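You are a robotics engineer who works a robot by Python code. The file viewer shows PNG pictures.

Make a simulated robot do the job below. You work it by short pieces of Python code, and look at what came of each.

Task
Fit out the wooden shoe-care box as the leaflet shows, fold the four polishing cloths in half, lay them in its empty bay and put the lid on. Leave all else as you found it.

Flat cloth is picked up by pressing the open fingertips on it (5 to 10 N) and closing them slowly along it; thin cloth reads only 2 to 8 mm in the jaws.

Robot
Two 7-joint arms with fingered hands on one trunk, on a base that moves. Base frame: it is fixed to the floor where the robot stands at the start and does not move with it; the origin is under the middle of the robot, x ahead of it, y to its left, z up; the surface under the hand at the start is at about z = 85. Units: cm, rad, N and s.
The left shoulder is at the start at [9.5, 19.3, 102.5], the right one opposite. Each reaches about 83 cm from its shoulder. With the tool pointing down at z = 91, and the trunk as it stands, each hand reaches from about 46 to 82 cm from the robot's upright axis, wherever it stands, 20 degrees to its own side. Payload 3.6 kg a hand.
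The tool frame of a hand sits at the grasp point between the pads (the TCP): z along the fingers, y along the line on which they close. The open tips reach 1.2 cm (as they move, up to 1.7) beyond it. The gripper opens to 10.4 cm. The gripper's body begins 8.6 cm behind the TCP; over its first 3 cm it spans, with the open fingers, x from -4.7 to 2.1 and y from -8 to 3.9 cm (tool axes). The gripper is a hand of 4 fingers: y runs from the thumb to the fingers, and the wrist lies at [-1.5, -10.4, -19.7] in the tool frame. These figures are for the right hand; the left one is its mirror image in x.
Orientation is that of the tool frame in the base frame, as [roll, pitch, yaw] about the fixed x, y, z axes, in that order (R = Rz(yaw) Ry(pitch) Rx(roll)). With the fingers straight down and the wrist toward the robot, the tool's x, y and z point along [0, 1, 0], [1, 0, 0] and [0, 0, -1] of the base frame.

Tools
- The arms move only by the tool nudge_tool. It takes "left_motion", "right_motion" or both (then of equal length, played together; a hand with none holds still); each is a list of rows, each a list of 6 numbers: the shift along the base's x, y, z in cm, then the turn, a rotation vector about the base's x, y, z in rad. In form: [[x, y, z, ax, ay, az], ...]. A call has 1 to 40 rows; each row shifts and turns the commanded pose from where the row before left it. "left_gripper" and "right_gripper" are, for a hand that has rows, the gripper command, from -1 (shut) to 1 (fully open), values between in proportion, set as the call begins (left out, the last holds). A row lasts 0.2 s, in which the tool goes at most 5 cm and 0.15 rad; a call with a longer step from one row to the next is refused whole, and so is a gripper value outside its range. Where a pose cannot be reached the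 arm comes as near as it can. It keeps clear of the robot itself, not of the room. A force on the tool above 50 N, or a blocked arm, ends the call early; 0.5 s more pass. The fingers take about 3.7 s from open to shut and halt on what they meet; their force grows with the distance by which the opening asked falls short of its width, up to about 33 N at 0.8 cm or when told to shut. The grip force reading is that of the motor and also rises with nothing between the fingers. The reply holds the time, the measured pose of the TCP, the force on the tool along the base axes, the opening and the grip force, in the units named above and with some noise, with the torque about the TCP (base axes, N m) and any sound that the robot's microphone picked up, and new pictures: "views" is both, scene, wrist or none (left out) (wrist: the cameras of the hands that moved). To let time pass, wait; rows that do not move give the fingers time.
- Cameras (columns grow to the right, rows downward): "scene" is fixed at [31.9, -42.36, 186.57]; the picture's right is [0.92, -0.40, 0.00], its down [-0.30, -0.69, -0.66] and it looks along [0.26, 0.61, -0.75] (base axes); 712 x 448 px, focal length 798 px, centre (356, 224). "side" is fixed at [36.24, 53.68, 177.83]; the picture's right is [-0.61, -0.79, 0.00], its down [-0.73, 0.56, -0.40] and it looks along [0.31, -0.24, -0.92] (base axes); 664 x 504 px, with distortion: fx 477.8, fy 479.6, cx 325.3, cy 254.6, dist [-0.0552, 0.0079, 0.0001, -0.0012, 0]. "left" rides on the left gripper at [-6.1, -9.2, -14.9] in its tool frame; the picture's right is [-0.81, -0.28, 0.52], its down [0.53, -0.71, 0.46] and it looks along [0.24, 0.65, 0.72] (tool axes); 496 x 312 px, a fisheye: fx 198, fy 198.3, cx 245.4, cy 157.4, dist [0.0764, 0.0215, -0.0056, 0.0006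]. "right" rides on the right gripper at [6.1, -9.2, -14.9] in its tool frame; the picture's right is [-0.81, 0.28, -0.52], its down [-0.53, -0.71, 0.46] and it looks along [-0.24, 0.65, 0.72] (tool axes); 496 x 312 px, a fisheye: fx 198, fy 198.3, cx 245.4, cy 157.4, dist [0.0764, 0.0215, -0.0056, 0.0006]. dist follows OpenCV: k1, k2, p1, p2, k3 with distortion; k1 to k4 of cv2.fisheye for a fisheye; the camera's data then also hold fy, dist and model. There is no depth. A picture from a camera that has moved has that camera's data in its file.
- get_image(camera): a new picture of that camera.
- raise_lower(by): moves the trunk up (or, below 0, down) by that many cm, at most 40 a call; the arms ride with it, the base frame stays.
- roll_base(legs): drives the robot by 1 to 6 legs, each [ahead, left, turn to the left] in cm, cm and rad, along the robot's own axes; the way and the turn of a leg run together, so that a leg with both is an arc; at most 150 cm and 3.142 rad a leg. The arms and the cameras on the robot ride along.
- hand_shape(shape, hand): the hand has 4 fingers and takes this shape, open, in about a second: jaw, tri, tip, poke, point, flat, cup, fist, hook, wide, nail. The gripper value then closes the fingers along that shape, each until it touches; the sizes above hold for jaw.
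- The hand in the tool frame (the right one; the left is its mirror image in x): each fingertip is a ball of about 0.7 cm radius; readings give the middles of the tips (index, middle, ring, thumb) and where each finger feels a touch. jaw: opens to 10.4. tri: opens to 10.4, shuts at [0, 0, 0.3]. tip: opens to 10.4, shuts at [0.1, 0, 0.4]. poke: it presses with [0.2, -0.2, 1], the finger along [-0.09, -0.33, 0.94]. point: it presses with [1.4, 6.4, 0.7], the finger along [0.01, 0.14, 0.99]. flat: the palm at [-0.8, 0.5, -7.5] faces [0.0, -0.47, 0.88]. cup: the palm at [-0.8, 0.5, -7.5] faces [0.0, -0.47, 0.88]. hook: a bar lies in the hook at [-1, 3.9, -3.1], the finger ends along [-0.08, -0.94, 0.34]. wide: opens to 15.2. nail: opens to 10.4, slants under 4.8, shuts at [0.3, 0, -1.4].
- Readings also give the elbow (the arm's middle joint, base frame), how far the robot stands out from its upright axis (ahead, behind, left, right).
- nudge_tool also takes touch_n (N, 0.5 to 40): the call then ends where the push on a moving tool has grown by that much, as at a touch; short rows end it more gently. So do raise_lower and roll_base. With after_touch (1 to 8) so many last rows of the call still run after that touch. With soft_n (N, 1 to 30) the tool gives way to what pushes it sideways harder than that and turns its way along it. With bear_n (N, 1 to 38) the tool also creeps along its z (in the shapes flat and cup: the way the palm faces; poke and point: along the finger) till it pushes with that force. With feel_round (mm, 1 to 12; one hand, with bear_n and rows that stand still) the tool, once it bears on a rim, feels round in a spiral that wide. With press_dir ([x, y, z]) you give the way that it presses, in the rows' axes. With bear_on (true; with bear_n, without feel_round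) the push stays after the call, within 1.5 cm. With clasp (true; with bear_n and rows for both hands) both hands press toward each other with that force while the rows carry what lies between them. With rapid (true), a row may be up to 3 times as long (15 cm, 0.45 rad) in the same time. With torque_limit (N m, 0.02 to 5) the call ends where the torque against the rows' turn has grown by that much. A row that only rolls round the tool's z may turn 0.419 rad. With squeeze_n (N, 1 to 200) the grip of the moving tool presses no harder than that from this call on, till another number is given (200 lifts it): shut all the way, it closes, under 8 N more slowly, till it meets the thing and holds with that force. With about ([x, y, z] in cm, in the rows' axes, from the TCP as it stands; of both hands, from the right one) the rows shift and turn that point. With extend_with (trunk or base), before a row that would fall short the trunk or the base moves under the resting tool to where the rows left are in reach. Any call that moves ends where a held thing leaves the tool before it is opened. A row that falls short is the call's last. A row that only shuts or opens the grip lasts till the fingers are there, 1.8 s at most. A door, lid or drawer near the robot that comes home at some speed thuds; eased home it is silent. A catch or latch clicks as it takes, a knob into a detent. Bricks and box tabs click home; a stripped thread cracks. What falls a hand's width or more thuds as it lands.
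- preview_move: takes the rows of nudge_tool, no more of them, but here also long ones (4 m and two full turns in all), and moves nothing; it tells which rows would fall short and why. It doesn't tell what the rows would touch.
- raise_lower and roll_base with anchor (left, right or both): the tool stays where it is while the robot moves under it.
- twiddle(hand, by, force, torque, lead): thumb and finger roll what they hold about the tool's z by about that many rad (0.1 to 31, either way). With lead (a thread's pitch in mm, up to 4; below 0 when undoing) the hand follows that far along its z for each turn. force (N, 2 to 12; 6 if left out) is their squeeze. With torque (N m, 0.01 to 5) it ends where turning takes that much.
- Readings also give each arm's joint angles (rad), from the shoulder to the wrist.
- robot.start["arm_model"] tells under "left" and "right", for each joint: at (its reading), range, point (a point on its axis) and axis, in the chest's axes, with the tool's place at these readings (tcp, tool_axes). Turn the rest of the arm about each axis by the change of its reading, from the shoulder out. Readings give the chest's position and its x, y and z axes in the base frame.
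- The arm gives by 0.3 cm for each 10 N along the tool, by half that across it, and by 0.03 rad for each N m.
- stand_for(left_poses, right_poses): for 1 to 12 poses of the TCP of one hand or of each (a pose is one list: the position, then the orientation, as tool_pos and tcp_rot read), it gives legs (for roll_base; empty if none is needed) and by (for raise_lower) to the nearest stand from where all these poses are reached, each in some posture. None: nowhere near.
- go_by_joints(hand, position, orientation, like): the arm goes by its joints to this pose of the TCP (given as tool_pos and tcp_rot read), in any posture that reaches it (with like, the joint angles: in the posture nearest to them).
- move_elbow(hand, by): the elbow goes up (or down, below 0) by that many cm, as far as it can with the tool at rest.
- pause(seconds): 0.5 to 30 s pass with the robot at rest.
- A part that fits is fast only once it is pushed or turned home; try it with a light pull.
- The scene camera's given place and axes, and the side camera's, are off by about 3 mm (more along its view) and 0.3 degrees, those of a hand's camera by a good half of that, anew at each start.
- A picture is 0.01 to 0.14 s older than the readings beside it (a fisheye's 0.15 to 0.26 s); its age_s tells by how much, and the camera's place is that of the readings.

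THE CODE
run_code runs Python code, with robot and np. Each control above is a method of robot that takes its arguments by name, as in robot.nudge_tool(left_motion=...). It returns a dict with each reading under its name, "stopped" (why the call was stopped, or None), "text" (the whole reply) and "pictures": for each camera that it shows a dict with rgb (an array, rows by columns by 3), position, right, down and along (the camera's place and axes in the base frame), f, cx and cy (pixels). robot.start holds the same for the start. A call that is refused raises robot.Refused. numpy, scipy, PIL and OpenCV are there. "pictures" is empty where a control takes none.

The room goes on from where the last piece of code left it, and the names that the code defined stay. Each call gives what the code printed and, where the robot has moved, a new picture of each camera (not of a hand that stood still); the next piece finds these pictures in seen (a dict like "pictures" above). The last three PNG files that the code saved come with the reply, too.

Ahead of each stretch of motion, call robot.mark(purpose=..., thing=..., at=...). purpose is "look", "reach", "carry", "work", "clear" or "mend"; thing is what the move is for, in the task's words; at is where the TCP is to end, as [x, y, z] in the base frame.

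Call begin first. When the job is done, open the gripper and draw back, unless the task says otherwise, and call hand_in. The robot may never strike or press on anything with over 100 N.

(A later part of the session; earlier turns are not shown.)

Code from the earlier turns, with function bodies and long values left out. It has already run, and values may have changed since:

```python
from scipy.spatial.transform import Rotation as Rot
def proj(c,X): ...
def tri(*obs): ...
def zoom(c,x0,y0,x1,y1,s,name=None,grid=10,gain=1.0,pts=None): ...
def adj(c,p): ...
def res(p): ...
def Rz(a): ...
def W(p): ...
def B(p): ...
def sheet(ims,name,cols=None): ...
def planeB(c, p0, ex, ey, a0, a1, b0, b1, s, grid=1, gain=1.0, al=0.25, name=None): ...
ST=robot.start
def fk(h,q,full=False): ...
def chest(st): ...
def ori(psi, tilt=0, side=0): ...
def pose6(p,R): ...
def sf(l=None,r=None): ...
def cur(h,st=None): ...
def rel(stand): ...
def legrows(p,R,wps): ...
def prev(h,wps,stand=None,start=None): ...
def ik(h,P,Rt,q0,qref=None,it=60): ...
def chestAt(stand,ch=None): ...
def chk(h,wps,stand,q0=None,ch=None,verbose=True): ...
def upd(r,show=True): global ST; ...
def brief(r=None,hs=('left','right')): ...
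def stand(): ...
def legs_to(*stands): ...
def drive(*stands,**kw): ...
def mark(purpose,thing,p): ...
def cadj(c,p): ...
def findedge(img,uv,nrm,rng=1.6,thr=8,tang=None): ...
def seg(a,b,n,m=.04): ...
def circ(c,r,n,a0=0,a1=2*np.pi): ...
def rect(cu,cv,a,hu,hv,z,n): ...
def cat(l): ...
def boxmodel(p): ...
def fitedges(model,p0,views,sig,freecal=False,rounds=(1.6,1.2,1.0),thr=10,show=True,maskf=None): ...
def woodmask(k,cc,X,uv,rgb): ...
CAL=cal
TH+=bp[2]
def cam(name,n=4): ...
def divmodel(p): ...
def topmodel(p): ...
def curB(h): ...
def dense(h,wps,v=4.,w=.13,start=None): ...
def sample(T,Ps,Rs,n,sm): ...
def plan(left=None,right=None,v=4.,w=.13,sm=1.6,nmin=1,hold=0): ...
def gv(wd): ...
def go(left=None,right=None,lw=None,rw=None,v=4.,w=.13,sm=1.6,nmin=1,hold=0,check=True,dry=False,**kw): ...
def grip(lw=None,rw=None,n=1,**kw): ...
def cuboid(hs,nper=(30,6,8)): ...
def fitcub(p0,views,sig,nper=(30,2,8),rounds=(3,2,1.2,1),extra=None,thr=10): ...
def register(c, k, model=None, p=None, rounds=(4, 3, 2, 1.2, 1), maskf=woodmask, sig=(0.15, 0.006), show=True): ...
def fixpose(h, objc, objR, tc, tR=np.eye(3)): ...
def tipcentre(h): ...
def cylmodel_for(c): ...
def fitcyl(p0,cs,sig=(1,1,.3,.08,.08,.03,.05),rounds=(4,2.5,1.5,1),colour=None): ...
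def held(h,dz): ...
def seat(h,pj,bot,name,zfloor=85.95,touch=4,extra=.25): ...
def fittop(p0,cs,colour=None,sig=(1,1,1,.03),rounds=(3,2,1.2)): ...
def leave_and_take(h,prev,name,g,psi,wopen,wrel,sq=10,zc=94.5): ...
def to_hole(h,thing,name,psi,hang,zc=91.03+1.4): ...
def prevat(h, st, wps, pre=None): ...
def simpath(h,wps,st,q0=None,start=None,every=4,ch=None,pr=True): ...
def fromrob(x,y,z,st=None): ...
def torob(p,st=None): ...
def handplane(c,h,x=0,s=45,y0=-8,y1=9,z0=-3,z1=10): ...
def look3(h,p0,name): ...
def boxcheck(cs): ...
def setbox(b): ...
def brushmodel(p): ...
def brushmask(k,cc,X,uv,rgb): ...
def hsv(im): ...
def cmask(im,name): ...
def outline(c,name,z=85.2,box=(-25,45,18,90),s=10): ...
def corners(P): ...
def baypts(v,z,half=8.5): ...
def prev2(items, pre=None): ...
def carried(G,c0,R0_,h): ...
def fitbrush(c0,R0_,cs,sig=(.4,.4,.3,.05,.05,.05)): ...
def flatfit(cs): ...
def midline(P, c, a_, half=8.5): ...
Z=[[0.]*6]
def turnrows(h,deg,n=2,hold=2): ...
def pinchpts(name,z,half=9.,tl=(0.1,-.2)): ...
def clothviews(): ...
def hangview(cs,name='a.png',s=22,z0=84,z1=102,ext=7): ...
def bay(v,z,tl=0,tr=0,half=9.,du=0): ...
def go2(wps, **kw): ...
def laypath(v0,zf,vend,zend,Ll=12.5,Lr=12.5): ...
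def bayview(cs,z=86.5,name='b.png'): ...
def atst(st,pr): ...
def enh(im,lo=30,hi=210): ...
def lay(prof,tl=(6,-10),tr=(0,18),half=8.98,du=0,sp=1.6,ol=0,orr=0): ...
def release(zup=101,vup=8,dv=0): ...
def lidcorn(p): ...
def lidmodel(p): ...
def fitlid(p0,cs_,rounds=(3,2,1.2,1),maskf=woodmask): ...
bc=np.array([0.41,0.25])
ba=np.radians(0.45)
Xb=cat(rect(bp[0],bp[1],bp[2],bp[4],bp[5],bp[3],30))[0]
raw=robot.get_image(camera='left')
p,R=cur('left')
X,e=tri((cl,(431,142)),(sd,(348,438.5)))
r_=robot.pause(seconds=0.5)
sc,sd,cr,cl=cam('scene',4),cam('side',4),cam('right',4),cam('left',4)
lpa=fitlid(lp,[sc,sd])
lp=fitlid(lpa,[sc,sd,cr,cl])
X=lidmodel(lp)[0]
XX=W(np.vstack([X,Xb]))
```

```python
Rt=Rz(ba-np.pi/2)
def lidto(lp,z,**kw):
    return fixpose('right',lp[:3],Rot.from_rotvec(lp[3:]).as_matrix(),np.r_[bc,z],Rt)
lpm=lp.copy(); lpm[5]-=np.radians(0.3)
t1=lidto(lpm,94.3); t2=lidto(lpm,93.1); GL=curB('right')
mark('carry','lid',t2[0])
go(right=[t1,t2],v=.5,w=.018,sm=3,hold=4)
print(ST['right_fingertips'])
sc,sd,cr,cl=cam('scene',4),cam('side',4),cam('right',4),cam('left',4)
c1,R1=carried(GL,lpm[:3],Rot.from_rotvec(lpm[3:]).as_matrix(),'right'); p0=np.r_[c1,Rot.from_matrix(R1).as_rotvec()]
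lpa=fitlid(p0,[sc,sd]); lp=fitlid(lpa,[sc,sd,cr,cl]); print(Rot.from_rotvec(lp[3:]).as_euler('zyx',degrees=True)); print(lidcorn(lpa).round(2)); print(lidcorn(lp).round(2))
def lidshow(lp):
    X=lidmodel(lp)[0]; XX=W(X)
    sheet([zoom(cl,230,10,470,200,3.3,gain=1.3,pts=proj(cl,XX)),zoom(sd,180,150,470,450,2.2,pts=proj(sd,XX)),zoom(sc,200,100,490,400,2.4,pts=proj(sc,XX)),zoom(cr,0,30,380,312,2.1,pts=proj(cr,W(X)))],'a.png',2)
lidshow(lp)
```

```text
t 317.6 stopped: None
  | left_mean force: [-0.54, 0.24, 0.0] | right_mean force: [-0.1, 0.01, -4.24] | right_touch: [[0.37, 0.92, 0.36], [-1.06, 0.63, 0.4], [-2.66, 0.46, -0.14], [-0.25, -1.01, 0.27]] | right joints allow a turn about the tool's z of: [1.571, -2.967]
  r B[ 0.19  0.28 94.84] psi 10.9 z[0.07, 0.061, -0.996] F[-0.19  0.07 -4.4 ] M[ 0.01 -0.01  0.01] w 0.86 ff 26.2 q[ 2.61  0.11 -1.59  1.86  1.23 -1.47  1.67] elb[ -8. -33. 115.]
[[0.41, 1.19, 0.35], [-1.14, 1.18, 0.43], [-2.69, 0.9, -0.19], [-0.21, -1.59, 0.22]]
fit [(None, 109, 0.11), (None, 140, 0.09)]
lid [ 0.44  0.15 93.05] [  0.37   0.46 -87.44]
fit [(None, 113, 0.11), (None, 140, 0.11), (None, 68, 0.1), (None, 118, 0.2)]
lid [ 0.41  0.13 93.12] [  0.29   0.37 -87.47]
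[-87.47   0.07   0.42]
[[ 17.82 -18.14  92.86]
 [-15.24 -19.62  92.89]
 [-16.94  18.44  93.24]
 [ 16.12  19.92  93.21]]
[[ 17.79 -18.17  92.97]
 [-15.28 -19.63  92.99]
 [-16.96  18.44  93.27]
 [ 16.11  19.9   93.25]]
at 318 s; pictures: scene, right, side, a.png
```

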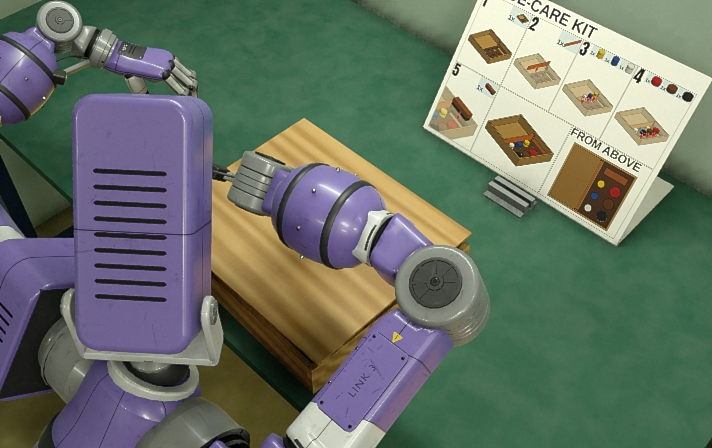

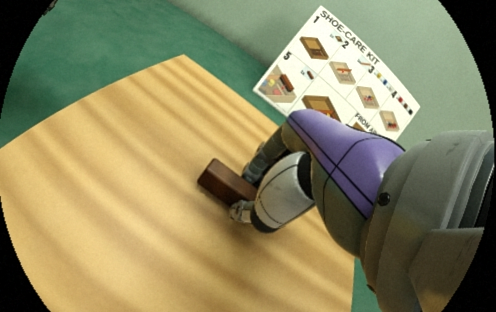

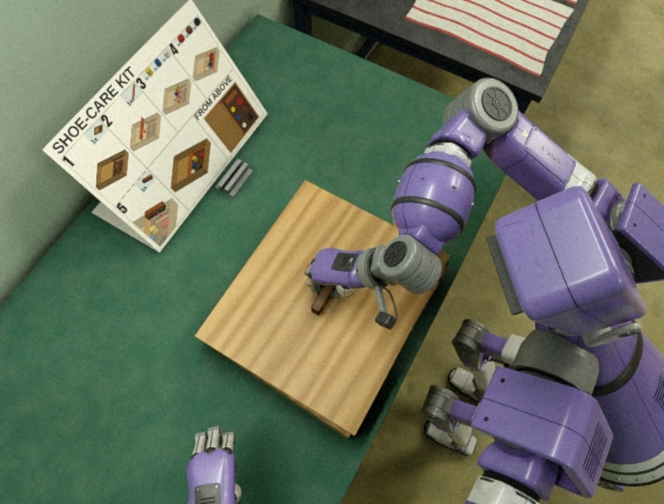

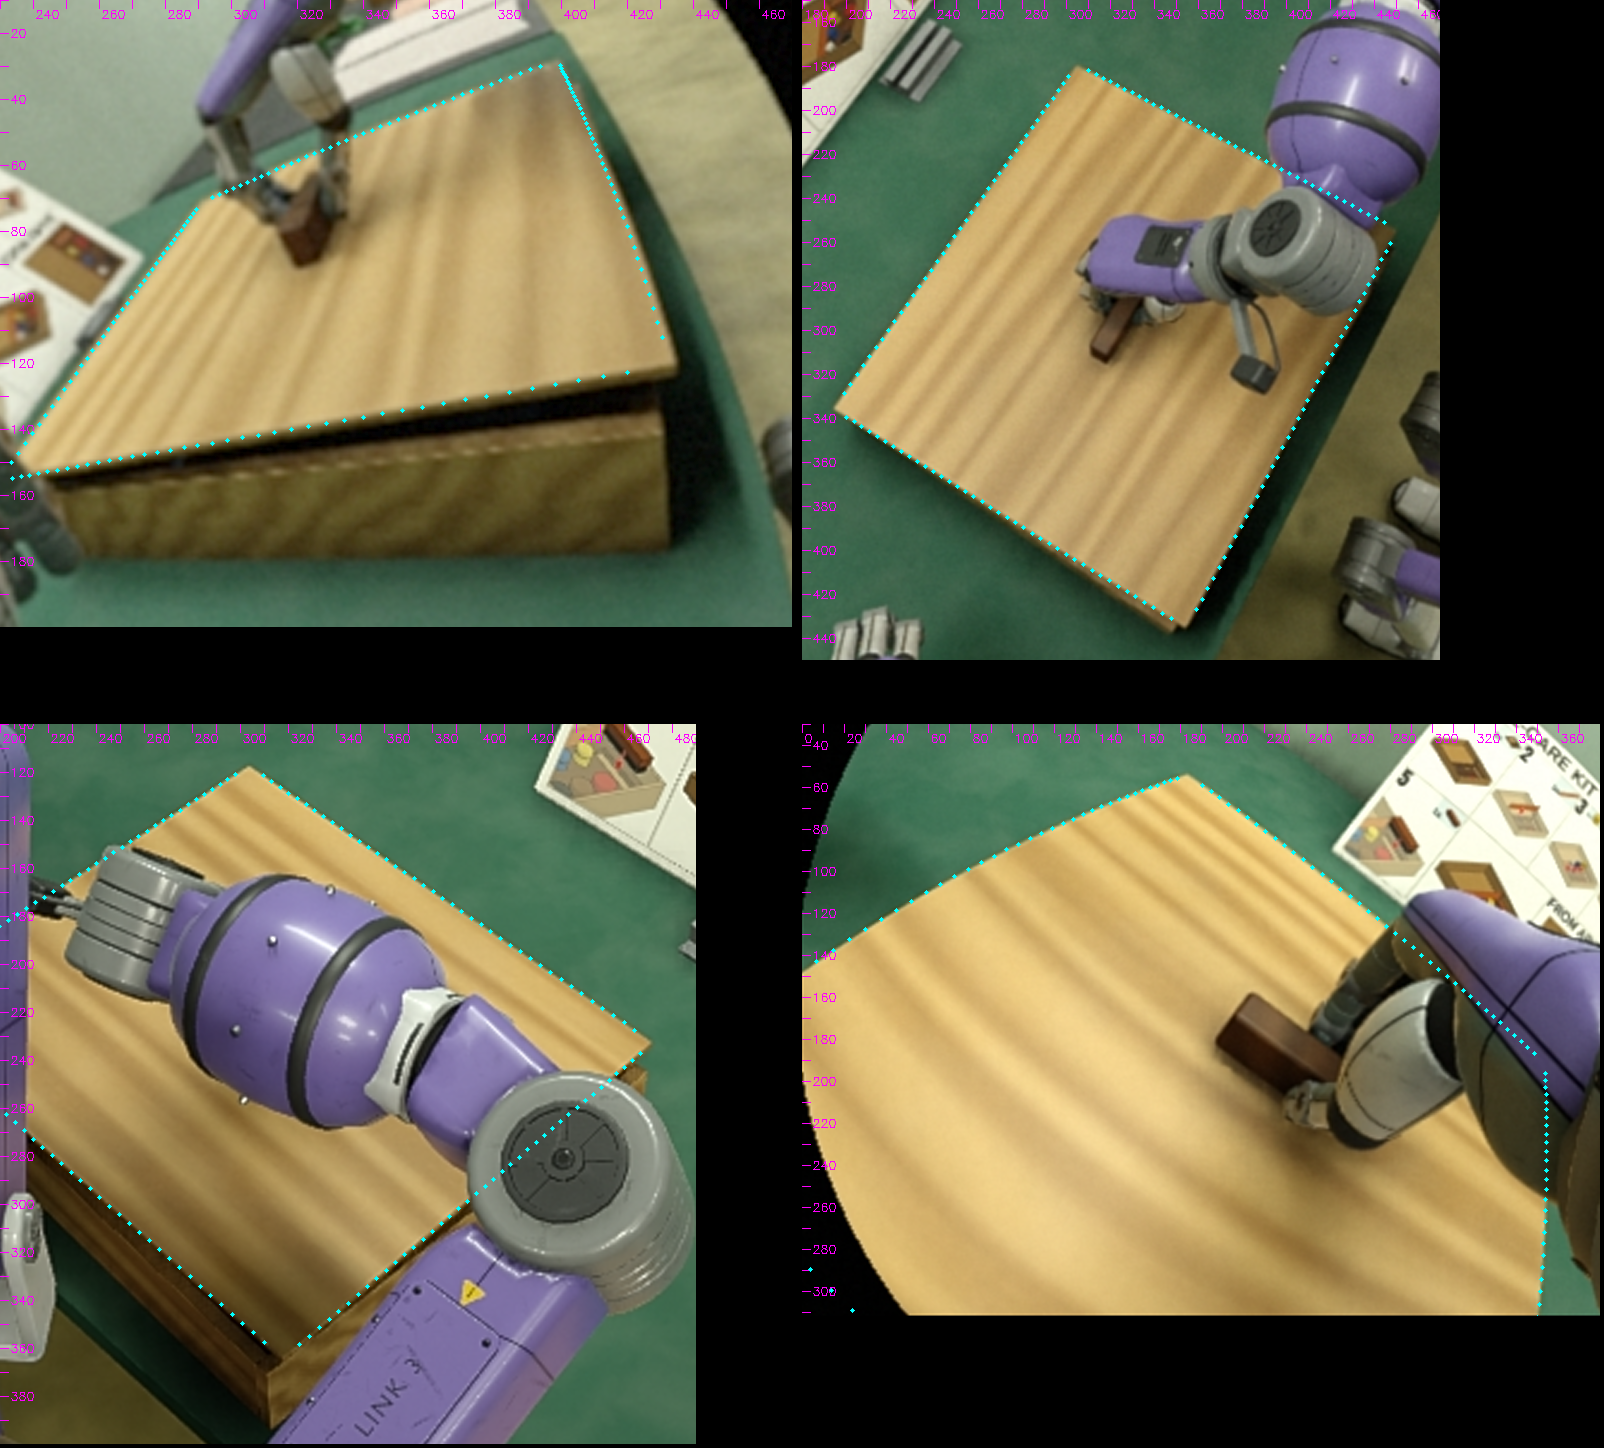

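```python
t1=lidto(lp,92.8); t2=lidto(lp,92.35); GL=curB('right'); lpm=lp.copy()
mark('carry','lid',t2[0])
go(right=[t1,t2],v=.25,w=.009,sm=3,hold=3)
def lidnow():
    global sc,sd,cr,cl
    sc,sd,cr,cl=cam('scene',4),cam('side',4),cam('right',4),cam('left',4)
    c1,R1=carried(GL,lpm[:3],Rot.from_rotvec(lpm[3:]).as_matrix(),'right'); p0=np.r_[c1,Rot.from_matrix(R1).as_rotvec()]
    a=fitlid(p0,[sc,sd]); b=fitlid(a,[sc,sd,cr,cl]); print(Rot.from_rotvec(b[3:]).as_euler('zyx',degrees=True)); print(lidcorn(b).round(2)); return b
lp=lidnow(); print('box corners',(np.array([[su*16.55,sv*19.05,0] for su,sv in((1,-1),(-1,-1),(-1,1),(1,1))])@Rz(ba).T)[:,:2]+bc)
```

```text
t 320.2 stopped: None
  | left_mean force: [-0.53, 0.27, 0.02] | right_mean force: [-0.03, 0.01, -3.99] | right_touch: [[0.49, 0.88, 0.32], [-1.03, 0.74, 0.33], [-2.69, 0.62, -0.22], [-0.19, -0.94, 0.31]] | right joints allow a turn about the tool's z of: [1.571, -2.967]
  r B[ 0.17  0.52 94.08] psi 9.0 z[0.074, 0.054, -0.996] F[ 0.09 -0.03 -4.  ] M[0.04 0.07 0.01] w 0.86 ff 26.4 q[ 2.6   0.09 -1.61  1.85  1.22 -1.49  1.71] elb[ -8. -32. 115.]
fit [(None, 110, 0.1), (None, 135, 0.1)]
lid [ 0.4   0.36 92.35] [  0.08  -0.02 -87.16]
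fit [(None, 109, 0.1), (None, 137, 0.1), (None, 66, 0.1), (None, 124, 0.19)]
lid [ 0.38  0.34 92.38] [  0.06  -0.11 -87.16]
[-87.16  -0.11  -0.03]
[[ 17.86 -17.87  92.42]
 [-15.2  -19.51  92.36]
 [-17.09  18.54  92.33]
 [ 15.97  20.18  92.4 ]]
box corners [[ 17.11 -18.67]
 [-15.99 -18.93]
 [-16.29  19.17]
 [ 16.81  19.43]]
at 320 s; pictures: scene, right, side
```

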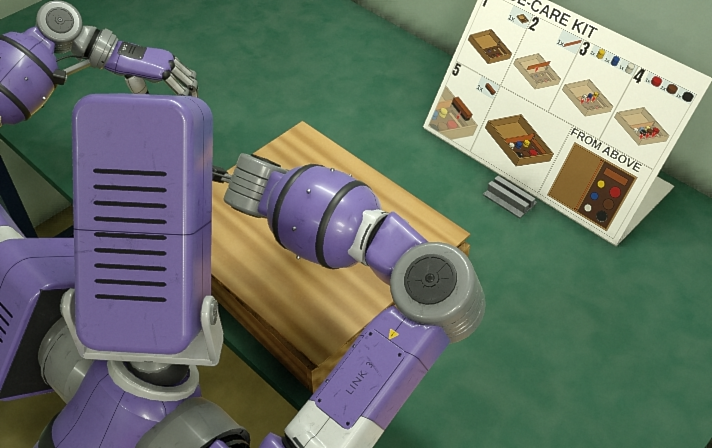

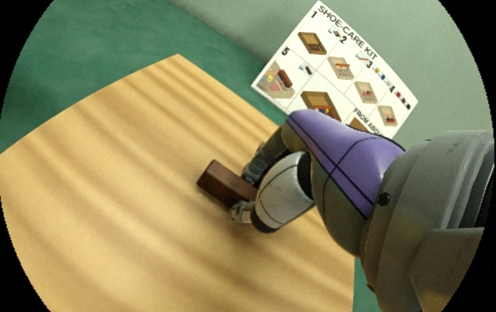

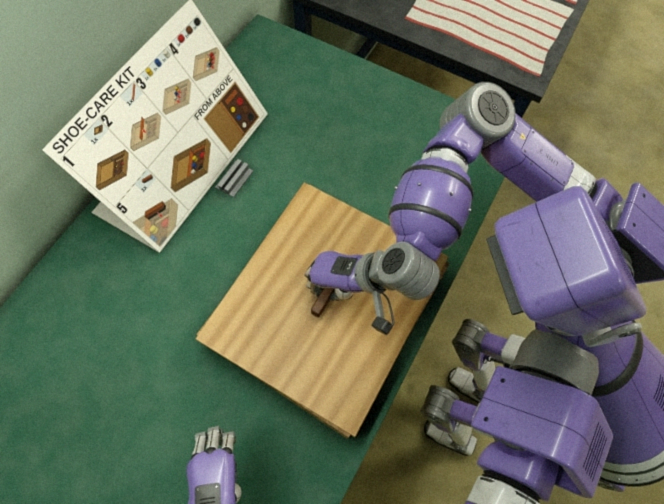

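```python
t1=lidto(lp,92.25); GL=curB('right'); lpm=lp.copy()
go(right=[t1],v=.25,w=.011,sm=2.5,hold=2)
print(ST['right_fingertips'])
lp=lidnow()
```

```text
t 322.1 stopped: None
  | left_mean force: [-0.55, 0.23, 0.01] | right_mean force: [0.1, -0.12, -0.7] | right_touch: [[0.85, 0.83, 0.42], [-1.13, 0.64, 0.25], [-2.86, 0.67, -0.23], [-0.17, -0.97, 0.26]] | right joints allow a turn about the tool's z of: [1.571, -3.142]
  r B[ 0.15  0.39 94.01] psi 6.5 z[0.073, 0.054, -0.996] F[-0.13 -0.38 -0.8 ] M[0.   0.03 0.04] w 0.83 ff 26.0 q[ 2.6   0.07 -1.61  1.84  1.22 -1.52  1.75] elb[ -8. -32. 115.]
[[0.76, 1.18, 0.5], [-1.14, 1.18, 0.43], [-2.78, 1.23, -0.16], [-0.21, -1.44, 0.22]]
fit [(None, 63, 0.41), (None, 82, 0.43)]
lid [ 0.18  0.52 92.42] [ -0.61  -0.2  -87.08]
fit [(None, 90, 0.17), (None, 131, 0.21), (None, 68, 0.11), (None, 118, 0.12)]
lid [ 0.32  0.16 92.29] [ -0.14   0.01 -85.08]
[-85.08   0.09  -0.08]
[[ 18.44 -17.4   92.29]
 [-14.54 -20.23  92.35]
 [-17.8   17.73  92.3 ]
 [ 15.18  20.56  92.24]]
at 322 s; pictures: scene, side
```

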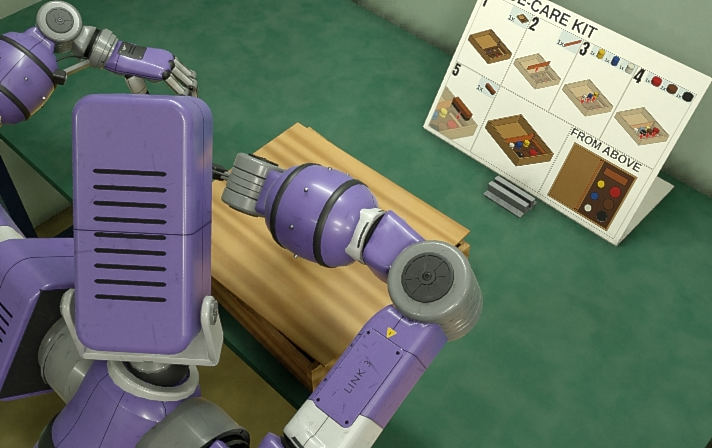

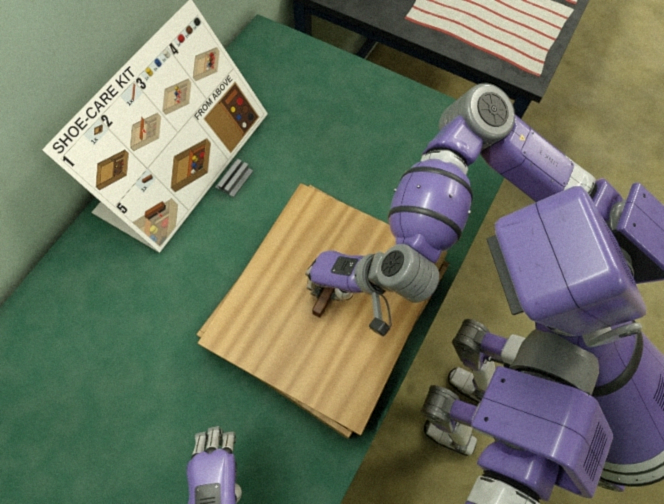

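```python
lp=fitlid(lp,[sc,sd,cr,cl],rounds=(2,1.2,1)); lpm=lp.copy(); GL=curB('right')
dy=(ba-np.pi/2)-Rot.from_rotvec(lp[3:]).as_euler('zyx')[0]; print(np.degrees(dy))
t1=fixpose('right',lp[:3],np.eye(3),np.r_[bc,lp[2]+0.02],Rz(dy))
mark('work','lid',t1[0])
go(right=[t1],v=.25,w=.014,sm=2.5,hold=2)
print(ST['right_fingertips'])
def lidnow(p0s=None):
    global sc,sd,cr,cl
    sc,sd,cr,cl=cam('scene',4),cam('side',4),cam('right',4),cam('left',4)
    c1,R1=carried(GL,lpm[:3],Rot.from_rotvec(lpm[3:]).as_matrix(),'right'); p0=np.r_[c1,Rot.from_matrix(R1).as_rotvec()]
    b=fitlid(p0,[sc,sd,cr,cl],rounds=(8,6,4,3,2,1.2,1)); print(Rot.from_rotvec(b[3:]).as_euler('zyx',degrees=True)); print(lidcorn(b).round(2)); return b
lp=lidnow(); lidshow(lp)
```

```text
fit [(None, 90, 0.12), (None, 131, 0.21), (None, 68, 0.1), (None, 118, 0.11)]
lid [ 0.32  0.16 92.29] [ -0.14   0.02 -85.09]
-4.4644580538933125
t 324.4 stopped: None
  | left_mean force: [-0.57, 0.3, -0.01] | right_mean force: [0.1, -0.26, -2.33] | right_touch: [[0.73, 0.69, 0.45], [-1.23, 0.8, 0.4], [-2.62, 0.79, -0.21], [-0.08, -1.01, 0.24]] | right joints allow a turn about the tool's z of: [1.396, -3.142]
  r B[ 0.35  0.52 94.01] psi 2.5 z[0.076, 0.045, -0.996] F[-0.07 -0.19 -2.3 ] M[-0.    0.08  0.15] w 0.86 ff 26.3 q[ 2.62  0.04 -1.62  1.81  1.24 -1.55  1.8 ] elb[ -8. -31. 115.]
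[[0.76, 1.25, 0.42], [-1.16, 1.31, 0.44], [-2.61, 1.28, -0.05], [-0.04, -1.58, 0.27]]
fit [(None, 94, 0.1), (None, 135, 0.1), (None, 67, 0.11), (None, 123, 0.11)]
lid [ 0.52  0.42 92.31] [ -0.19   0.12 -87.63]
[-87.63   0.2   -0.05]
[[ 17.85 -17.93  92.27]
 [-15.22 -19.29  92.39]
 [-16.8   18.77  92.36]
 [ 16.27  20.14  92.24]]
at 324 s; pictures: scene, right, side, a.png
```

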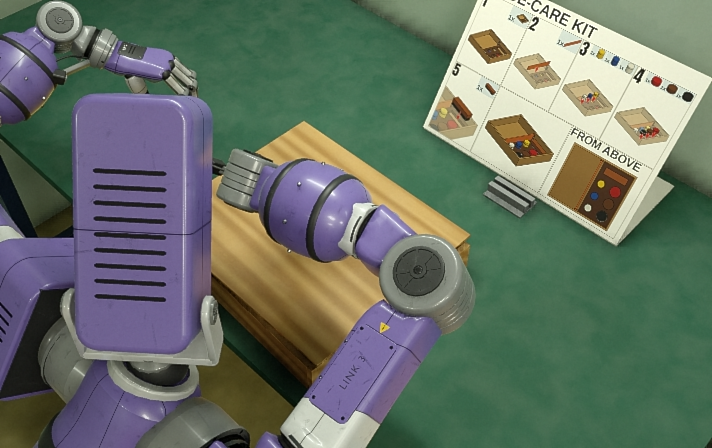

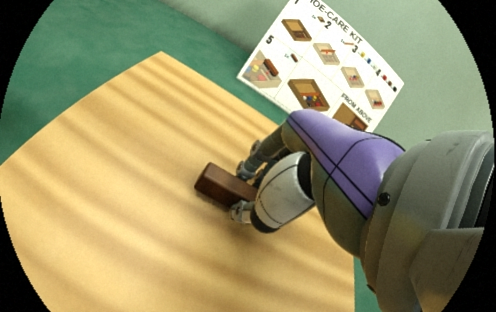

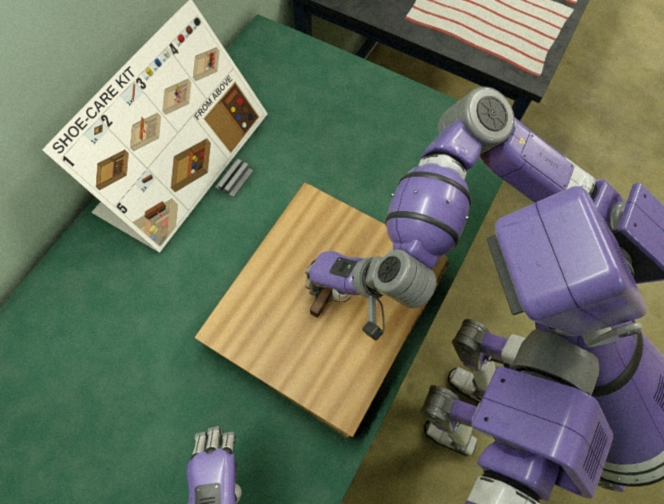

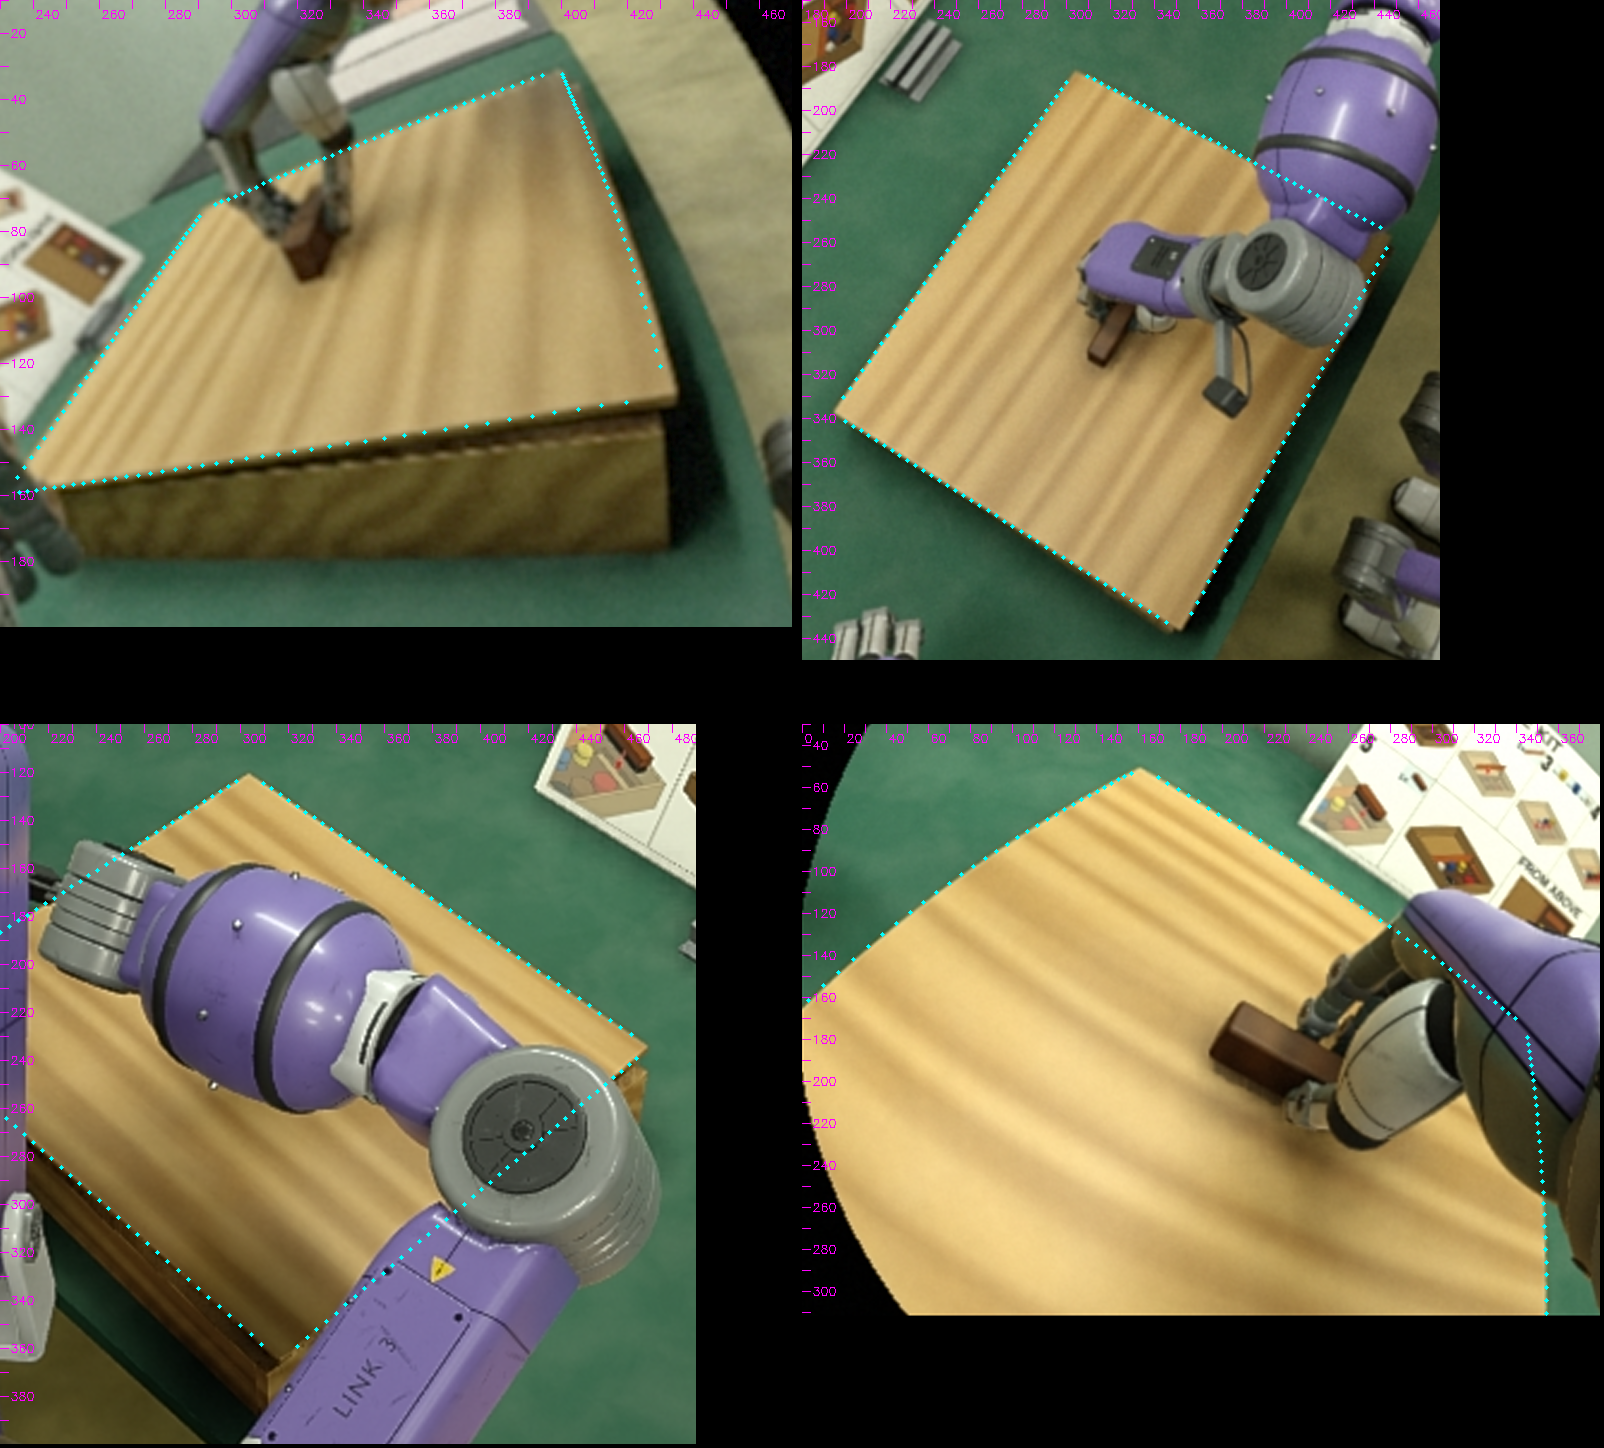

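```python
lpm=lp.copy(); GL=curB('right')
dy=(ba-np.pi/2)-Rot.from_rotvec(lp[3:]).as_euler('zyx')[0]
t1=fixpose('right',lp[:3],np.eye(3),np.r_[bc,lp[2]],Rz(dy))
go(right=[t1],v=.25,w=.012,sm=2.5,hold=2)
lp=lidnow(); lidshow(lp)
```

```text
t 326.1 stopped: None
  | left_mean force: [-0.58, 0.39, -0.01] | right_mean force: [1.12, -1.17, -4.24] | right_touch: [[0.98, 0.69, 0.34], [-1.21, 0.72, 0.32], [-2.66, 0.84, -0.26], [0.0, -1.13, 0.27]] | right joints allow a turn about the tool's z of: [1.396, -3.142]
  r B[ 0.21  0.34 93.94] psi 0.6 z[0.076, 0.041, -0.996] F[ 0.73 -1.53 -4.3 ] M[-0.04  0.01  0.14] w 0.88 ff 25.8 q[ 2.62  0.03 -1.62  1.8   1.25 -1.58  1.83] elb[ -8. -31. 115.]
fit [(None, 95, 0.11), (None, 139, 0.11), (None, 65, 0.1), (None, 120, 0.2)]
lid [ 0.38  0.35 92.25] [  1.02  -0.86 -89.65]
[-89.65  -1.2    0.11]
[[ 17.05 -18.6   92.56]
 [-16.05 -18.8   91.87]
 [-16.28  19.3   91.94]
 [ 16.81  19.5   92.63]]
at 326 s; pictures: scene, side, a.png
```

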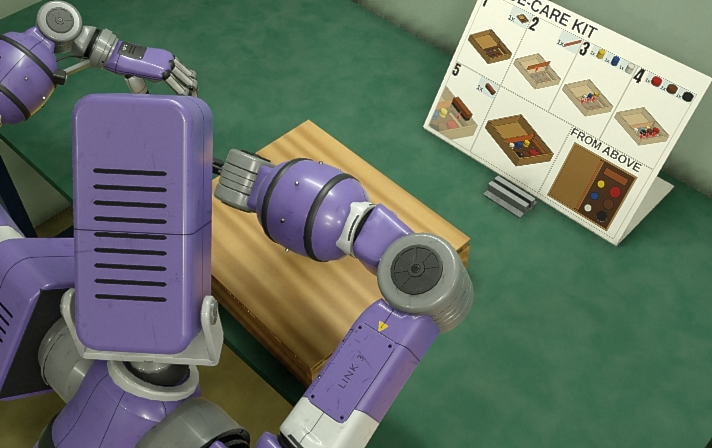

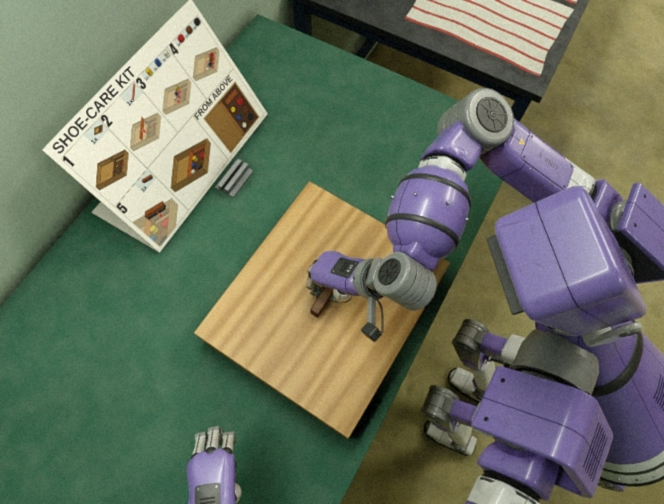

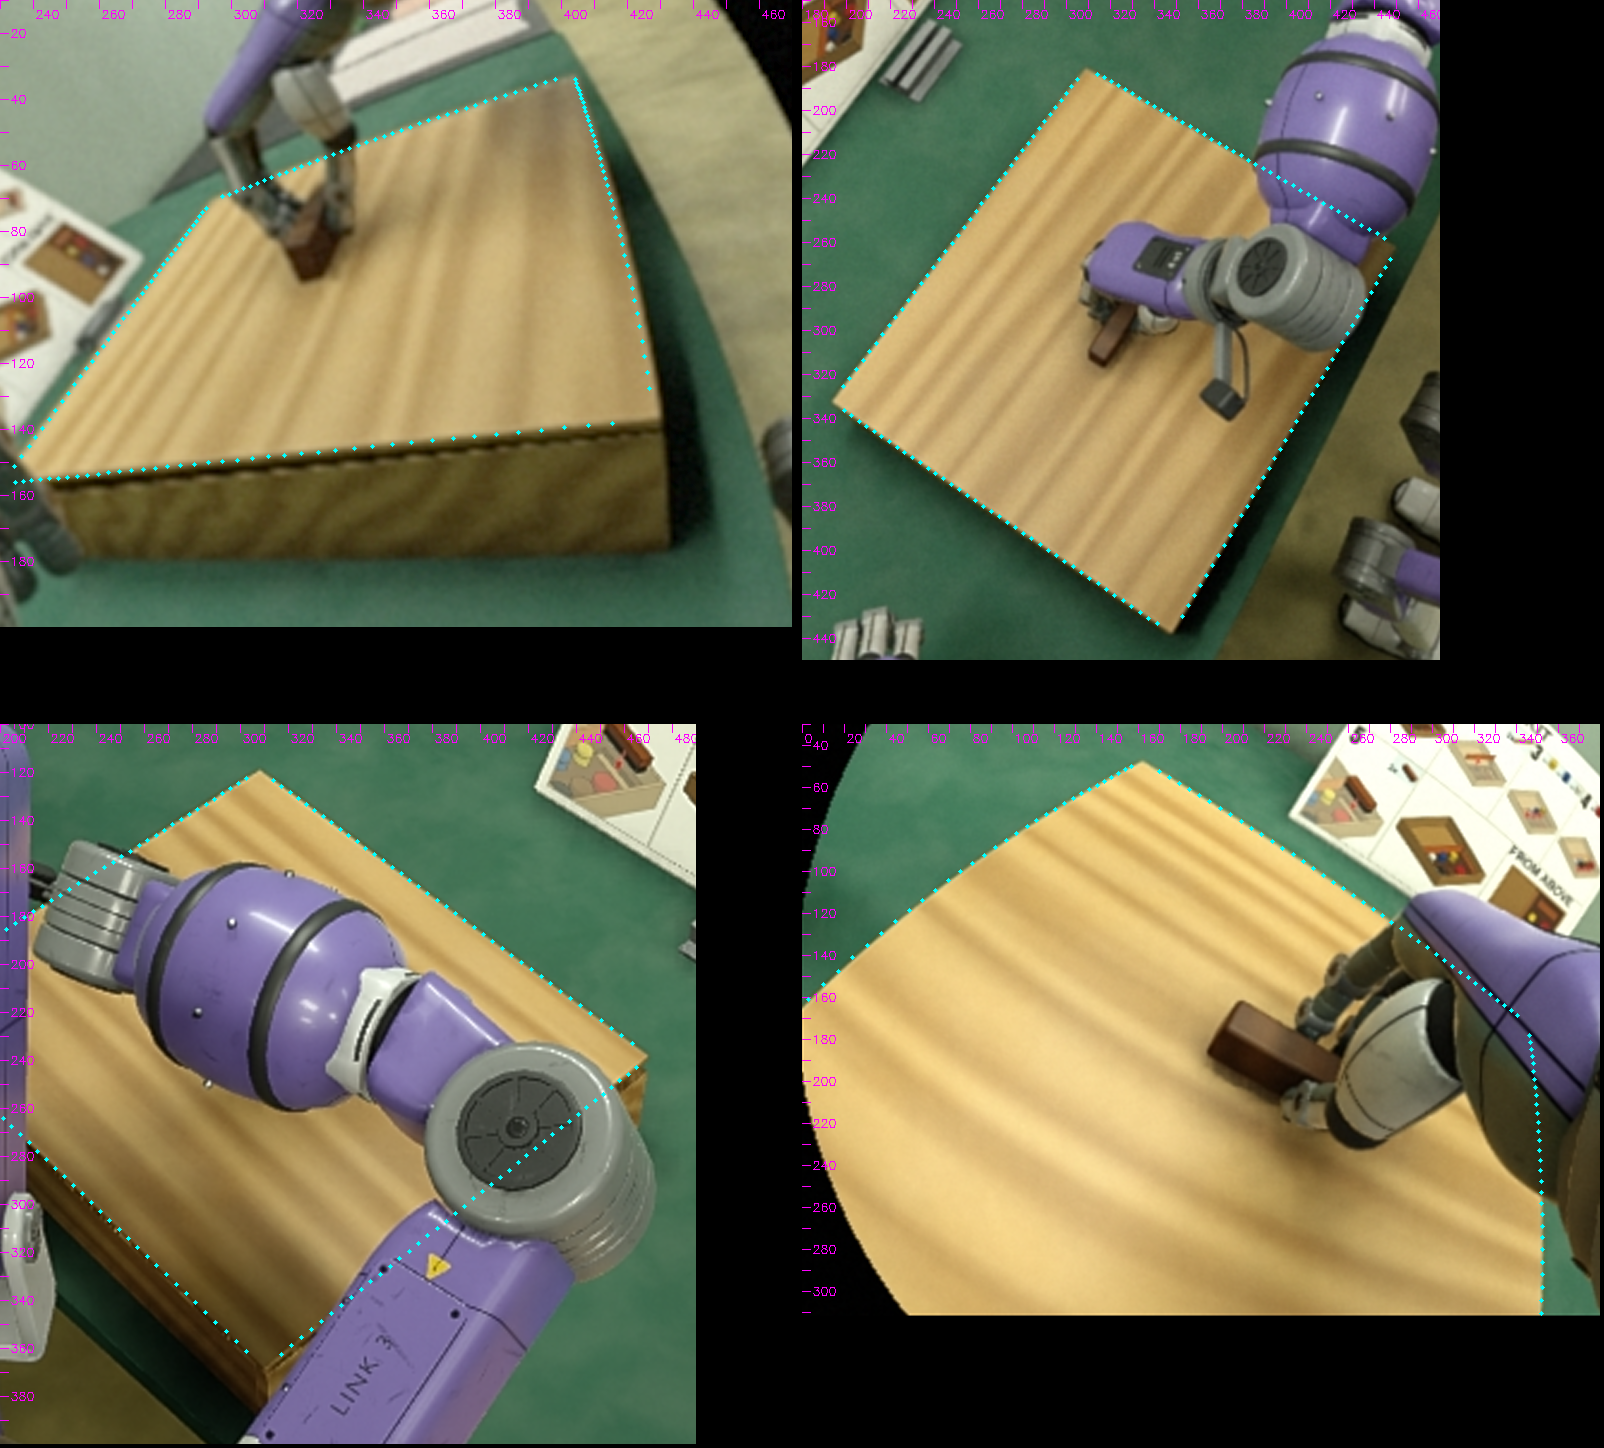

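```python
lpm=lp.copy(); GL=curB('right'); p,R=GL
Rn=Rz(TH)@Rot.from_rotvec([0,np.radians(0.8),np.radians(0.3)]).as_matrix()@Rz(-TH)@R
mark('work','lid',p+[0,0,-.8])
go(right=[(p+[0.04,-0.08,-0.25],Rn),(p+[0.04,-0.08,-1.3],Rn)],v=.16,sm=1,touch_n=10)
lp=lidnow(); lidshow(lp)
```

```text
t 328.6 stopped: stopped in row 10 (right hand): the force on the tool changed by as much as was asked; the commanded pose now lies on the row's line, as far along as the tool got
  | right_touch: [[0.34, 0.76, 0.47], [-1.18, 0.83, 0.23], [-2.67, 0.77, -0.3], [0.22, -0.98, 0.26]] | right joints allow a turn about the tool's z of: [1.396, -3.142] | stopped in row 10 (right hand): the force on the tool changed by as much as was asked; the commanded pose now lies on the row's line, as far along as the tool got
  r B[ 0.19  0.26 93.27] psi 0.9 z[0.064, 0.048, -0.997] F[-0.76 -0.05 -0.6 ] M[-0.03  0.06  0.18] w 0.91 ff 25.8 q[ 2.6   0.04 -1.62  1.81  1.24 -1.57  1.83] elb[ -8. -31. 115.]
fit [(None, 97, 0.11), (None, 143, 0.18), (None, 66, 0.18), (None, 123, 0.29)]
lid [ 0.35  0.47 91.62] [ -0.13   0.15 -89.86]
[-89.86   0.18   0.01]
[[ 16.94 -18.54  91.56]
 [-16.16 -18.62  91.66]
 [-16.25  19.48  91.67]
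 [ 16.85  19.56  91.57]]
at 329 s; pictures: scene, right, side, a.png
```

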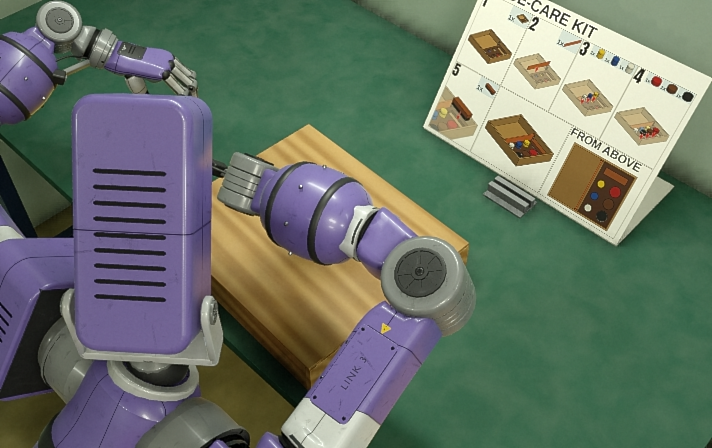

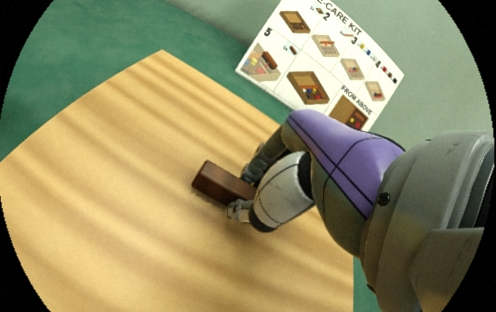

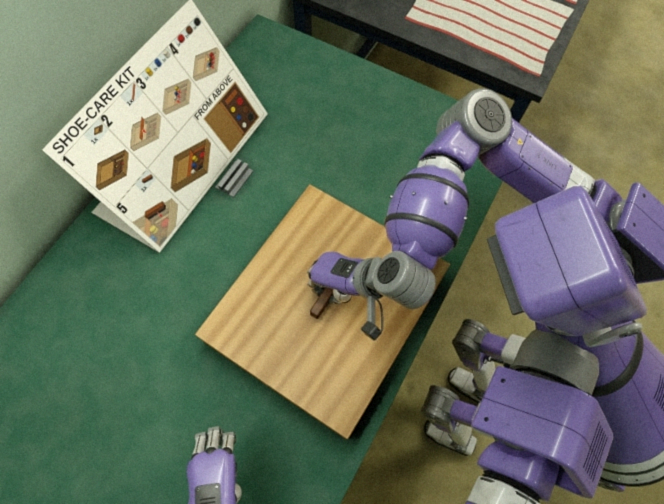

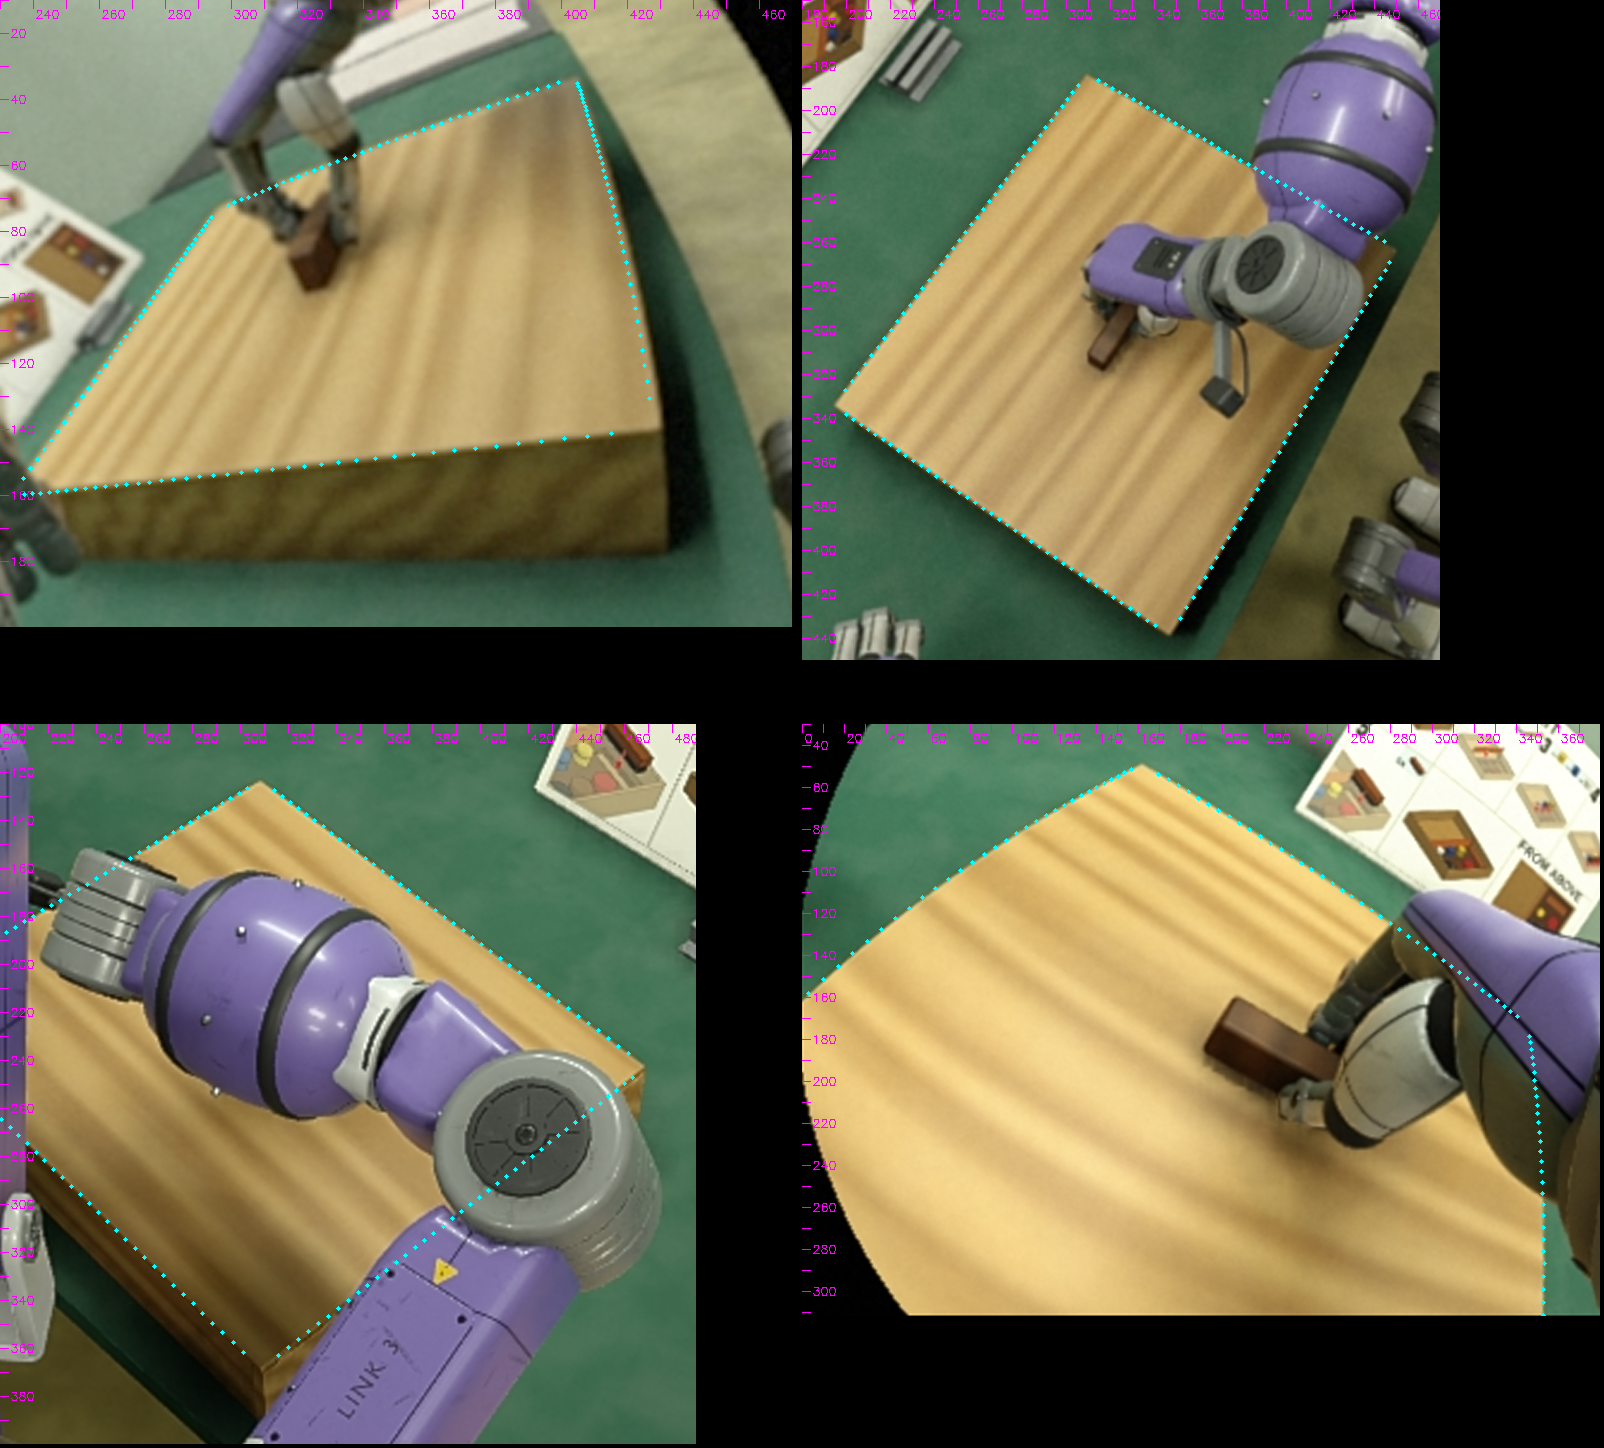

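```python
lpm=lp.copy(); GL=curB('right')
r_=robot.nudge_tool(right_motion=Z*4,bear_n=18,press_dir=[0,0,-1]); upd(r_,False); brief(r_,['right'])
GL=curB('right'); lp=lidnow()
sheet([zoom(cl,230,110,450,190,6,gain=1.6),zoom(sc,205,255,345,405,4,gain=1.7),zoom(sc,440,220,490,285,9,gain=1.4)],'a.png',1)
```

```text
t 329.7 stopped: None
  | left_mean force: [-0.44, 0.05, 0.09] | right_mean force: [-0.62, -0.65, 9.44] | right_touch: [[0.37, 0.77, 0.41], [-1.21, 0.85, 0.35], [-2.71, 0.81, -0.37], [0.09, -1.0, 0.38]] | right joints allow a turn about the tool's z of: [1.396, -3.142]
  r B[ 0.22  0.31 93.19] psi 0.7 z[0.071, 0.053, -0.996] F[-1.02 -0.49 13.6 ] M[-0.03  0.07  0.14] w 0.96 ff 26.1 q[ 2.59  0.04 -1.63  1.81  1.23 -1.57  1.84] elb[ -8. -31. 114.]
fit [(None, 95, 0.1), (None, 144, 0.11), (None, 66, 0.11), (None, 120, 0.2)]
lid [ 0.4   0.5  91.61] [ -0.18   0.12 -90.11]
[-90.11   0.19  -0.04]
[[ 16.91 -18.58  91.57]
 [-16.19 -18.52  91.68]
 [-16.12  19.58  91.66]
 [ 16.98  19.52  91.55]]
at 330 s; pictures: scene, side, a.png
```

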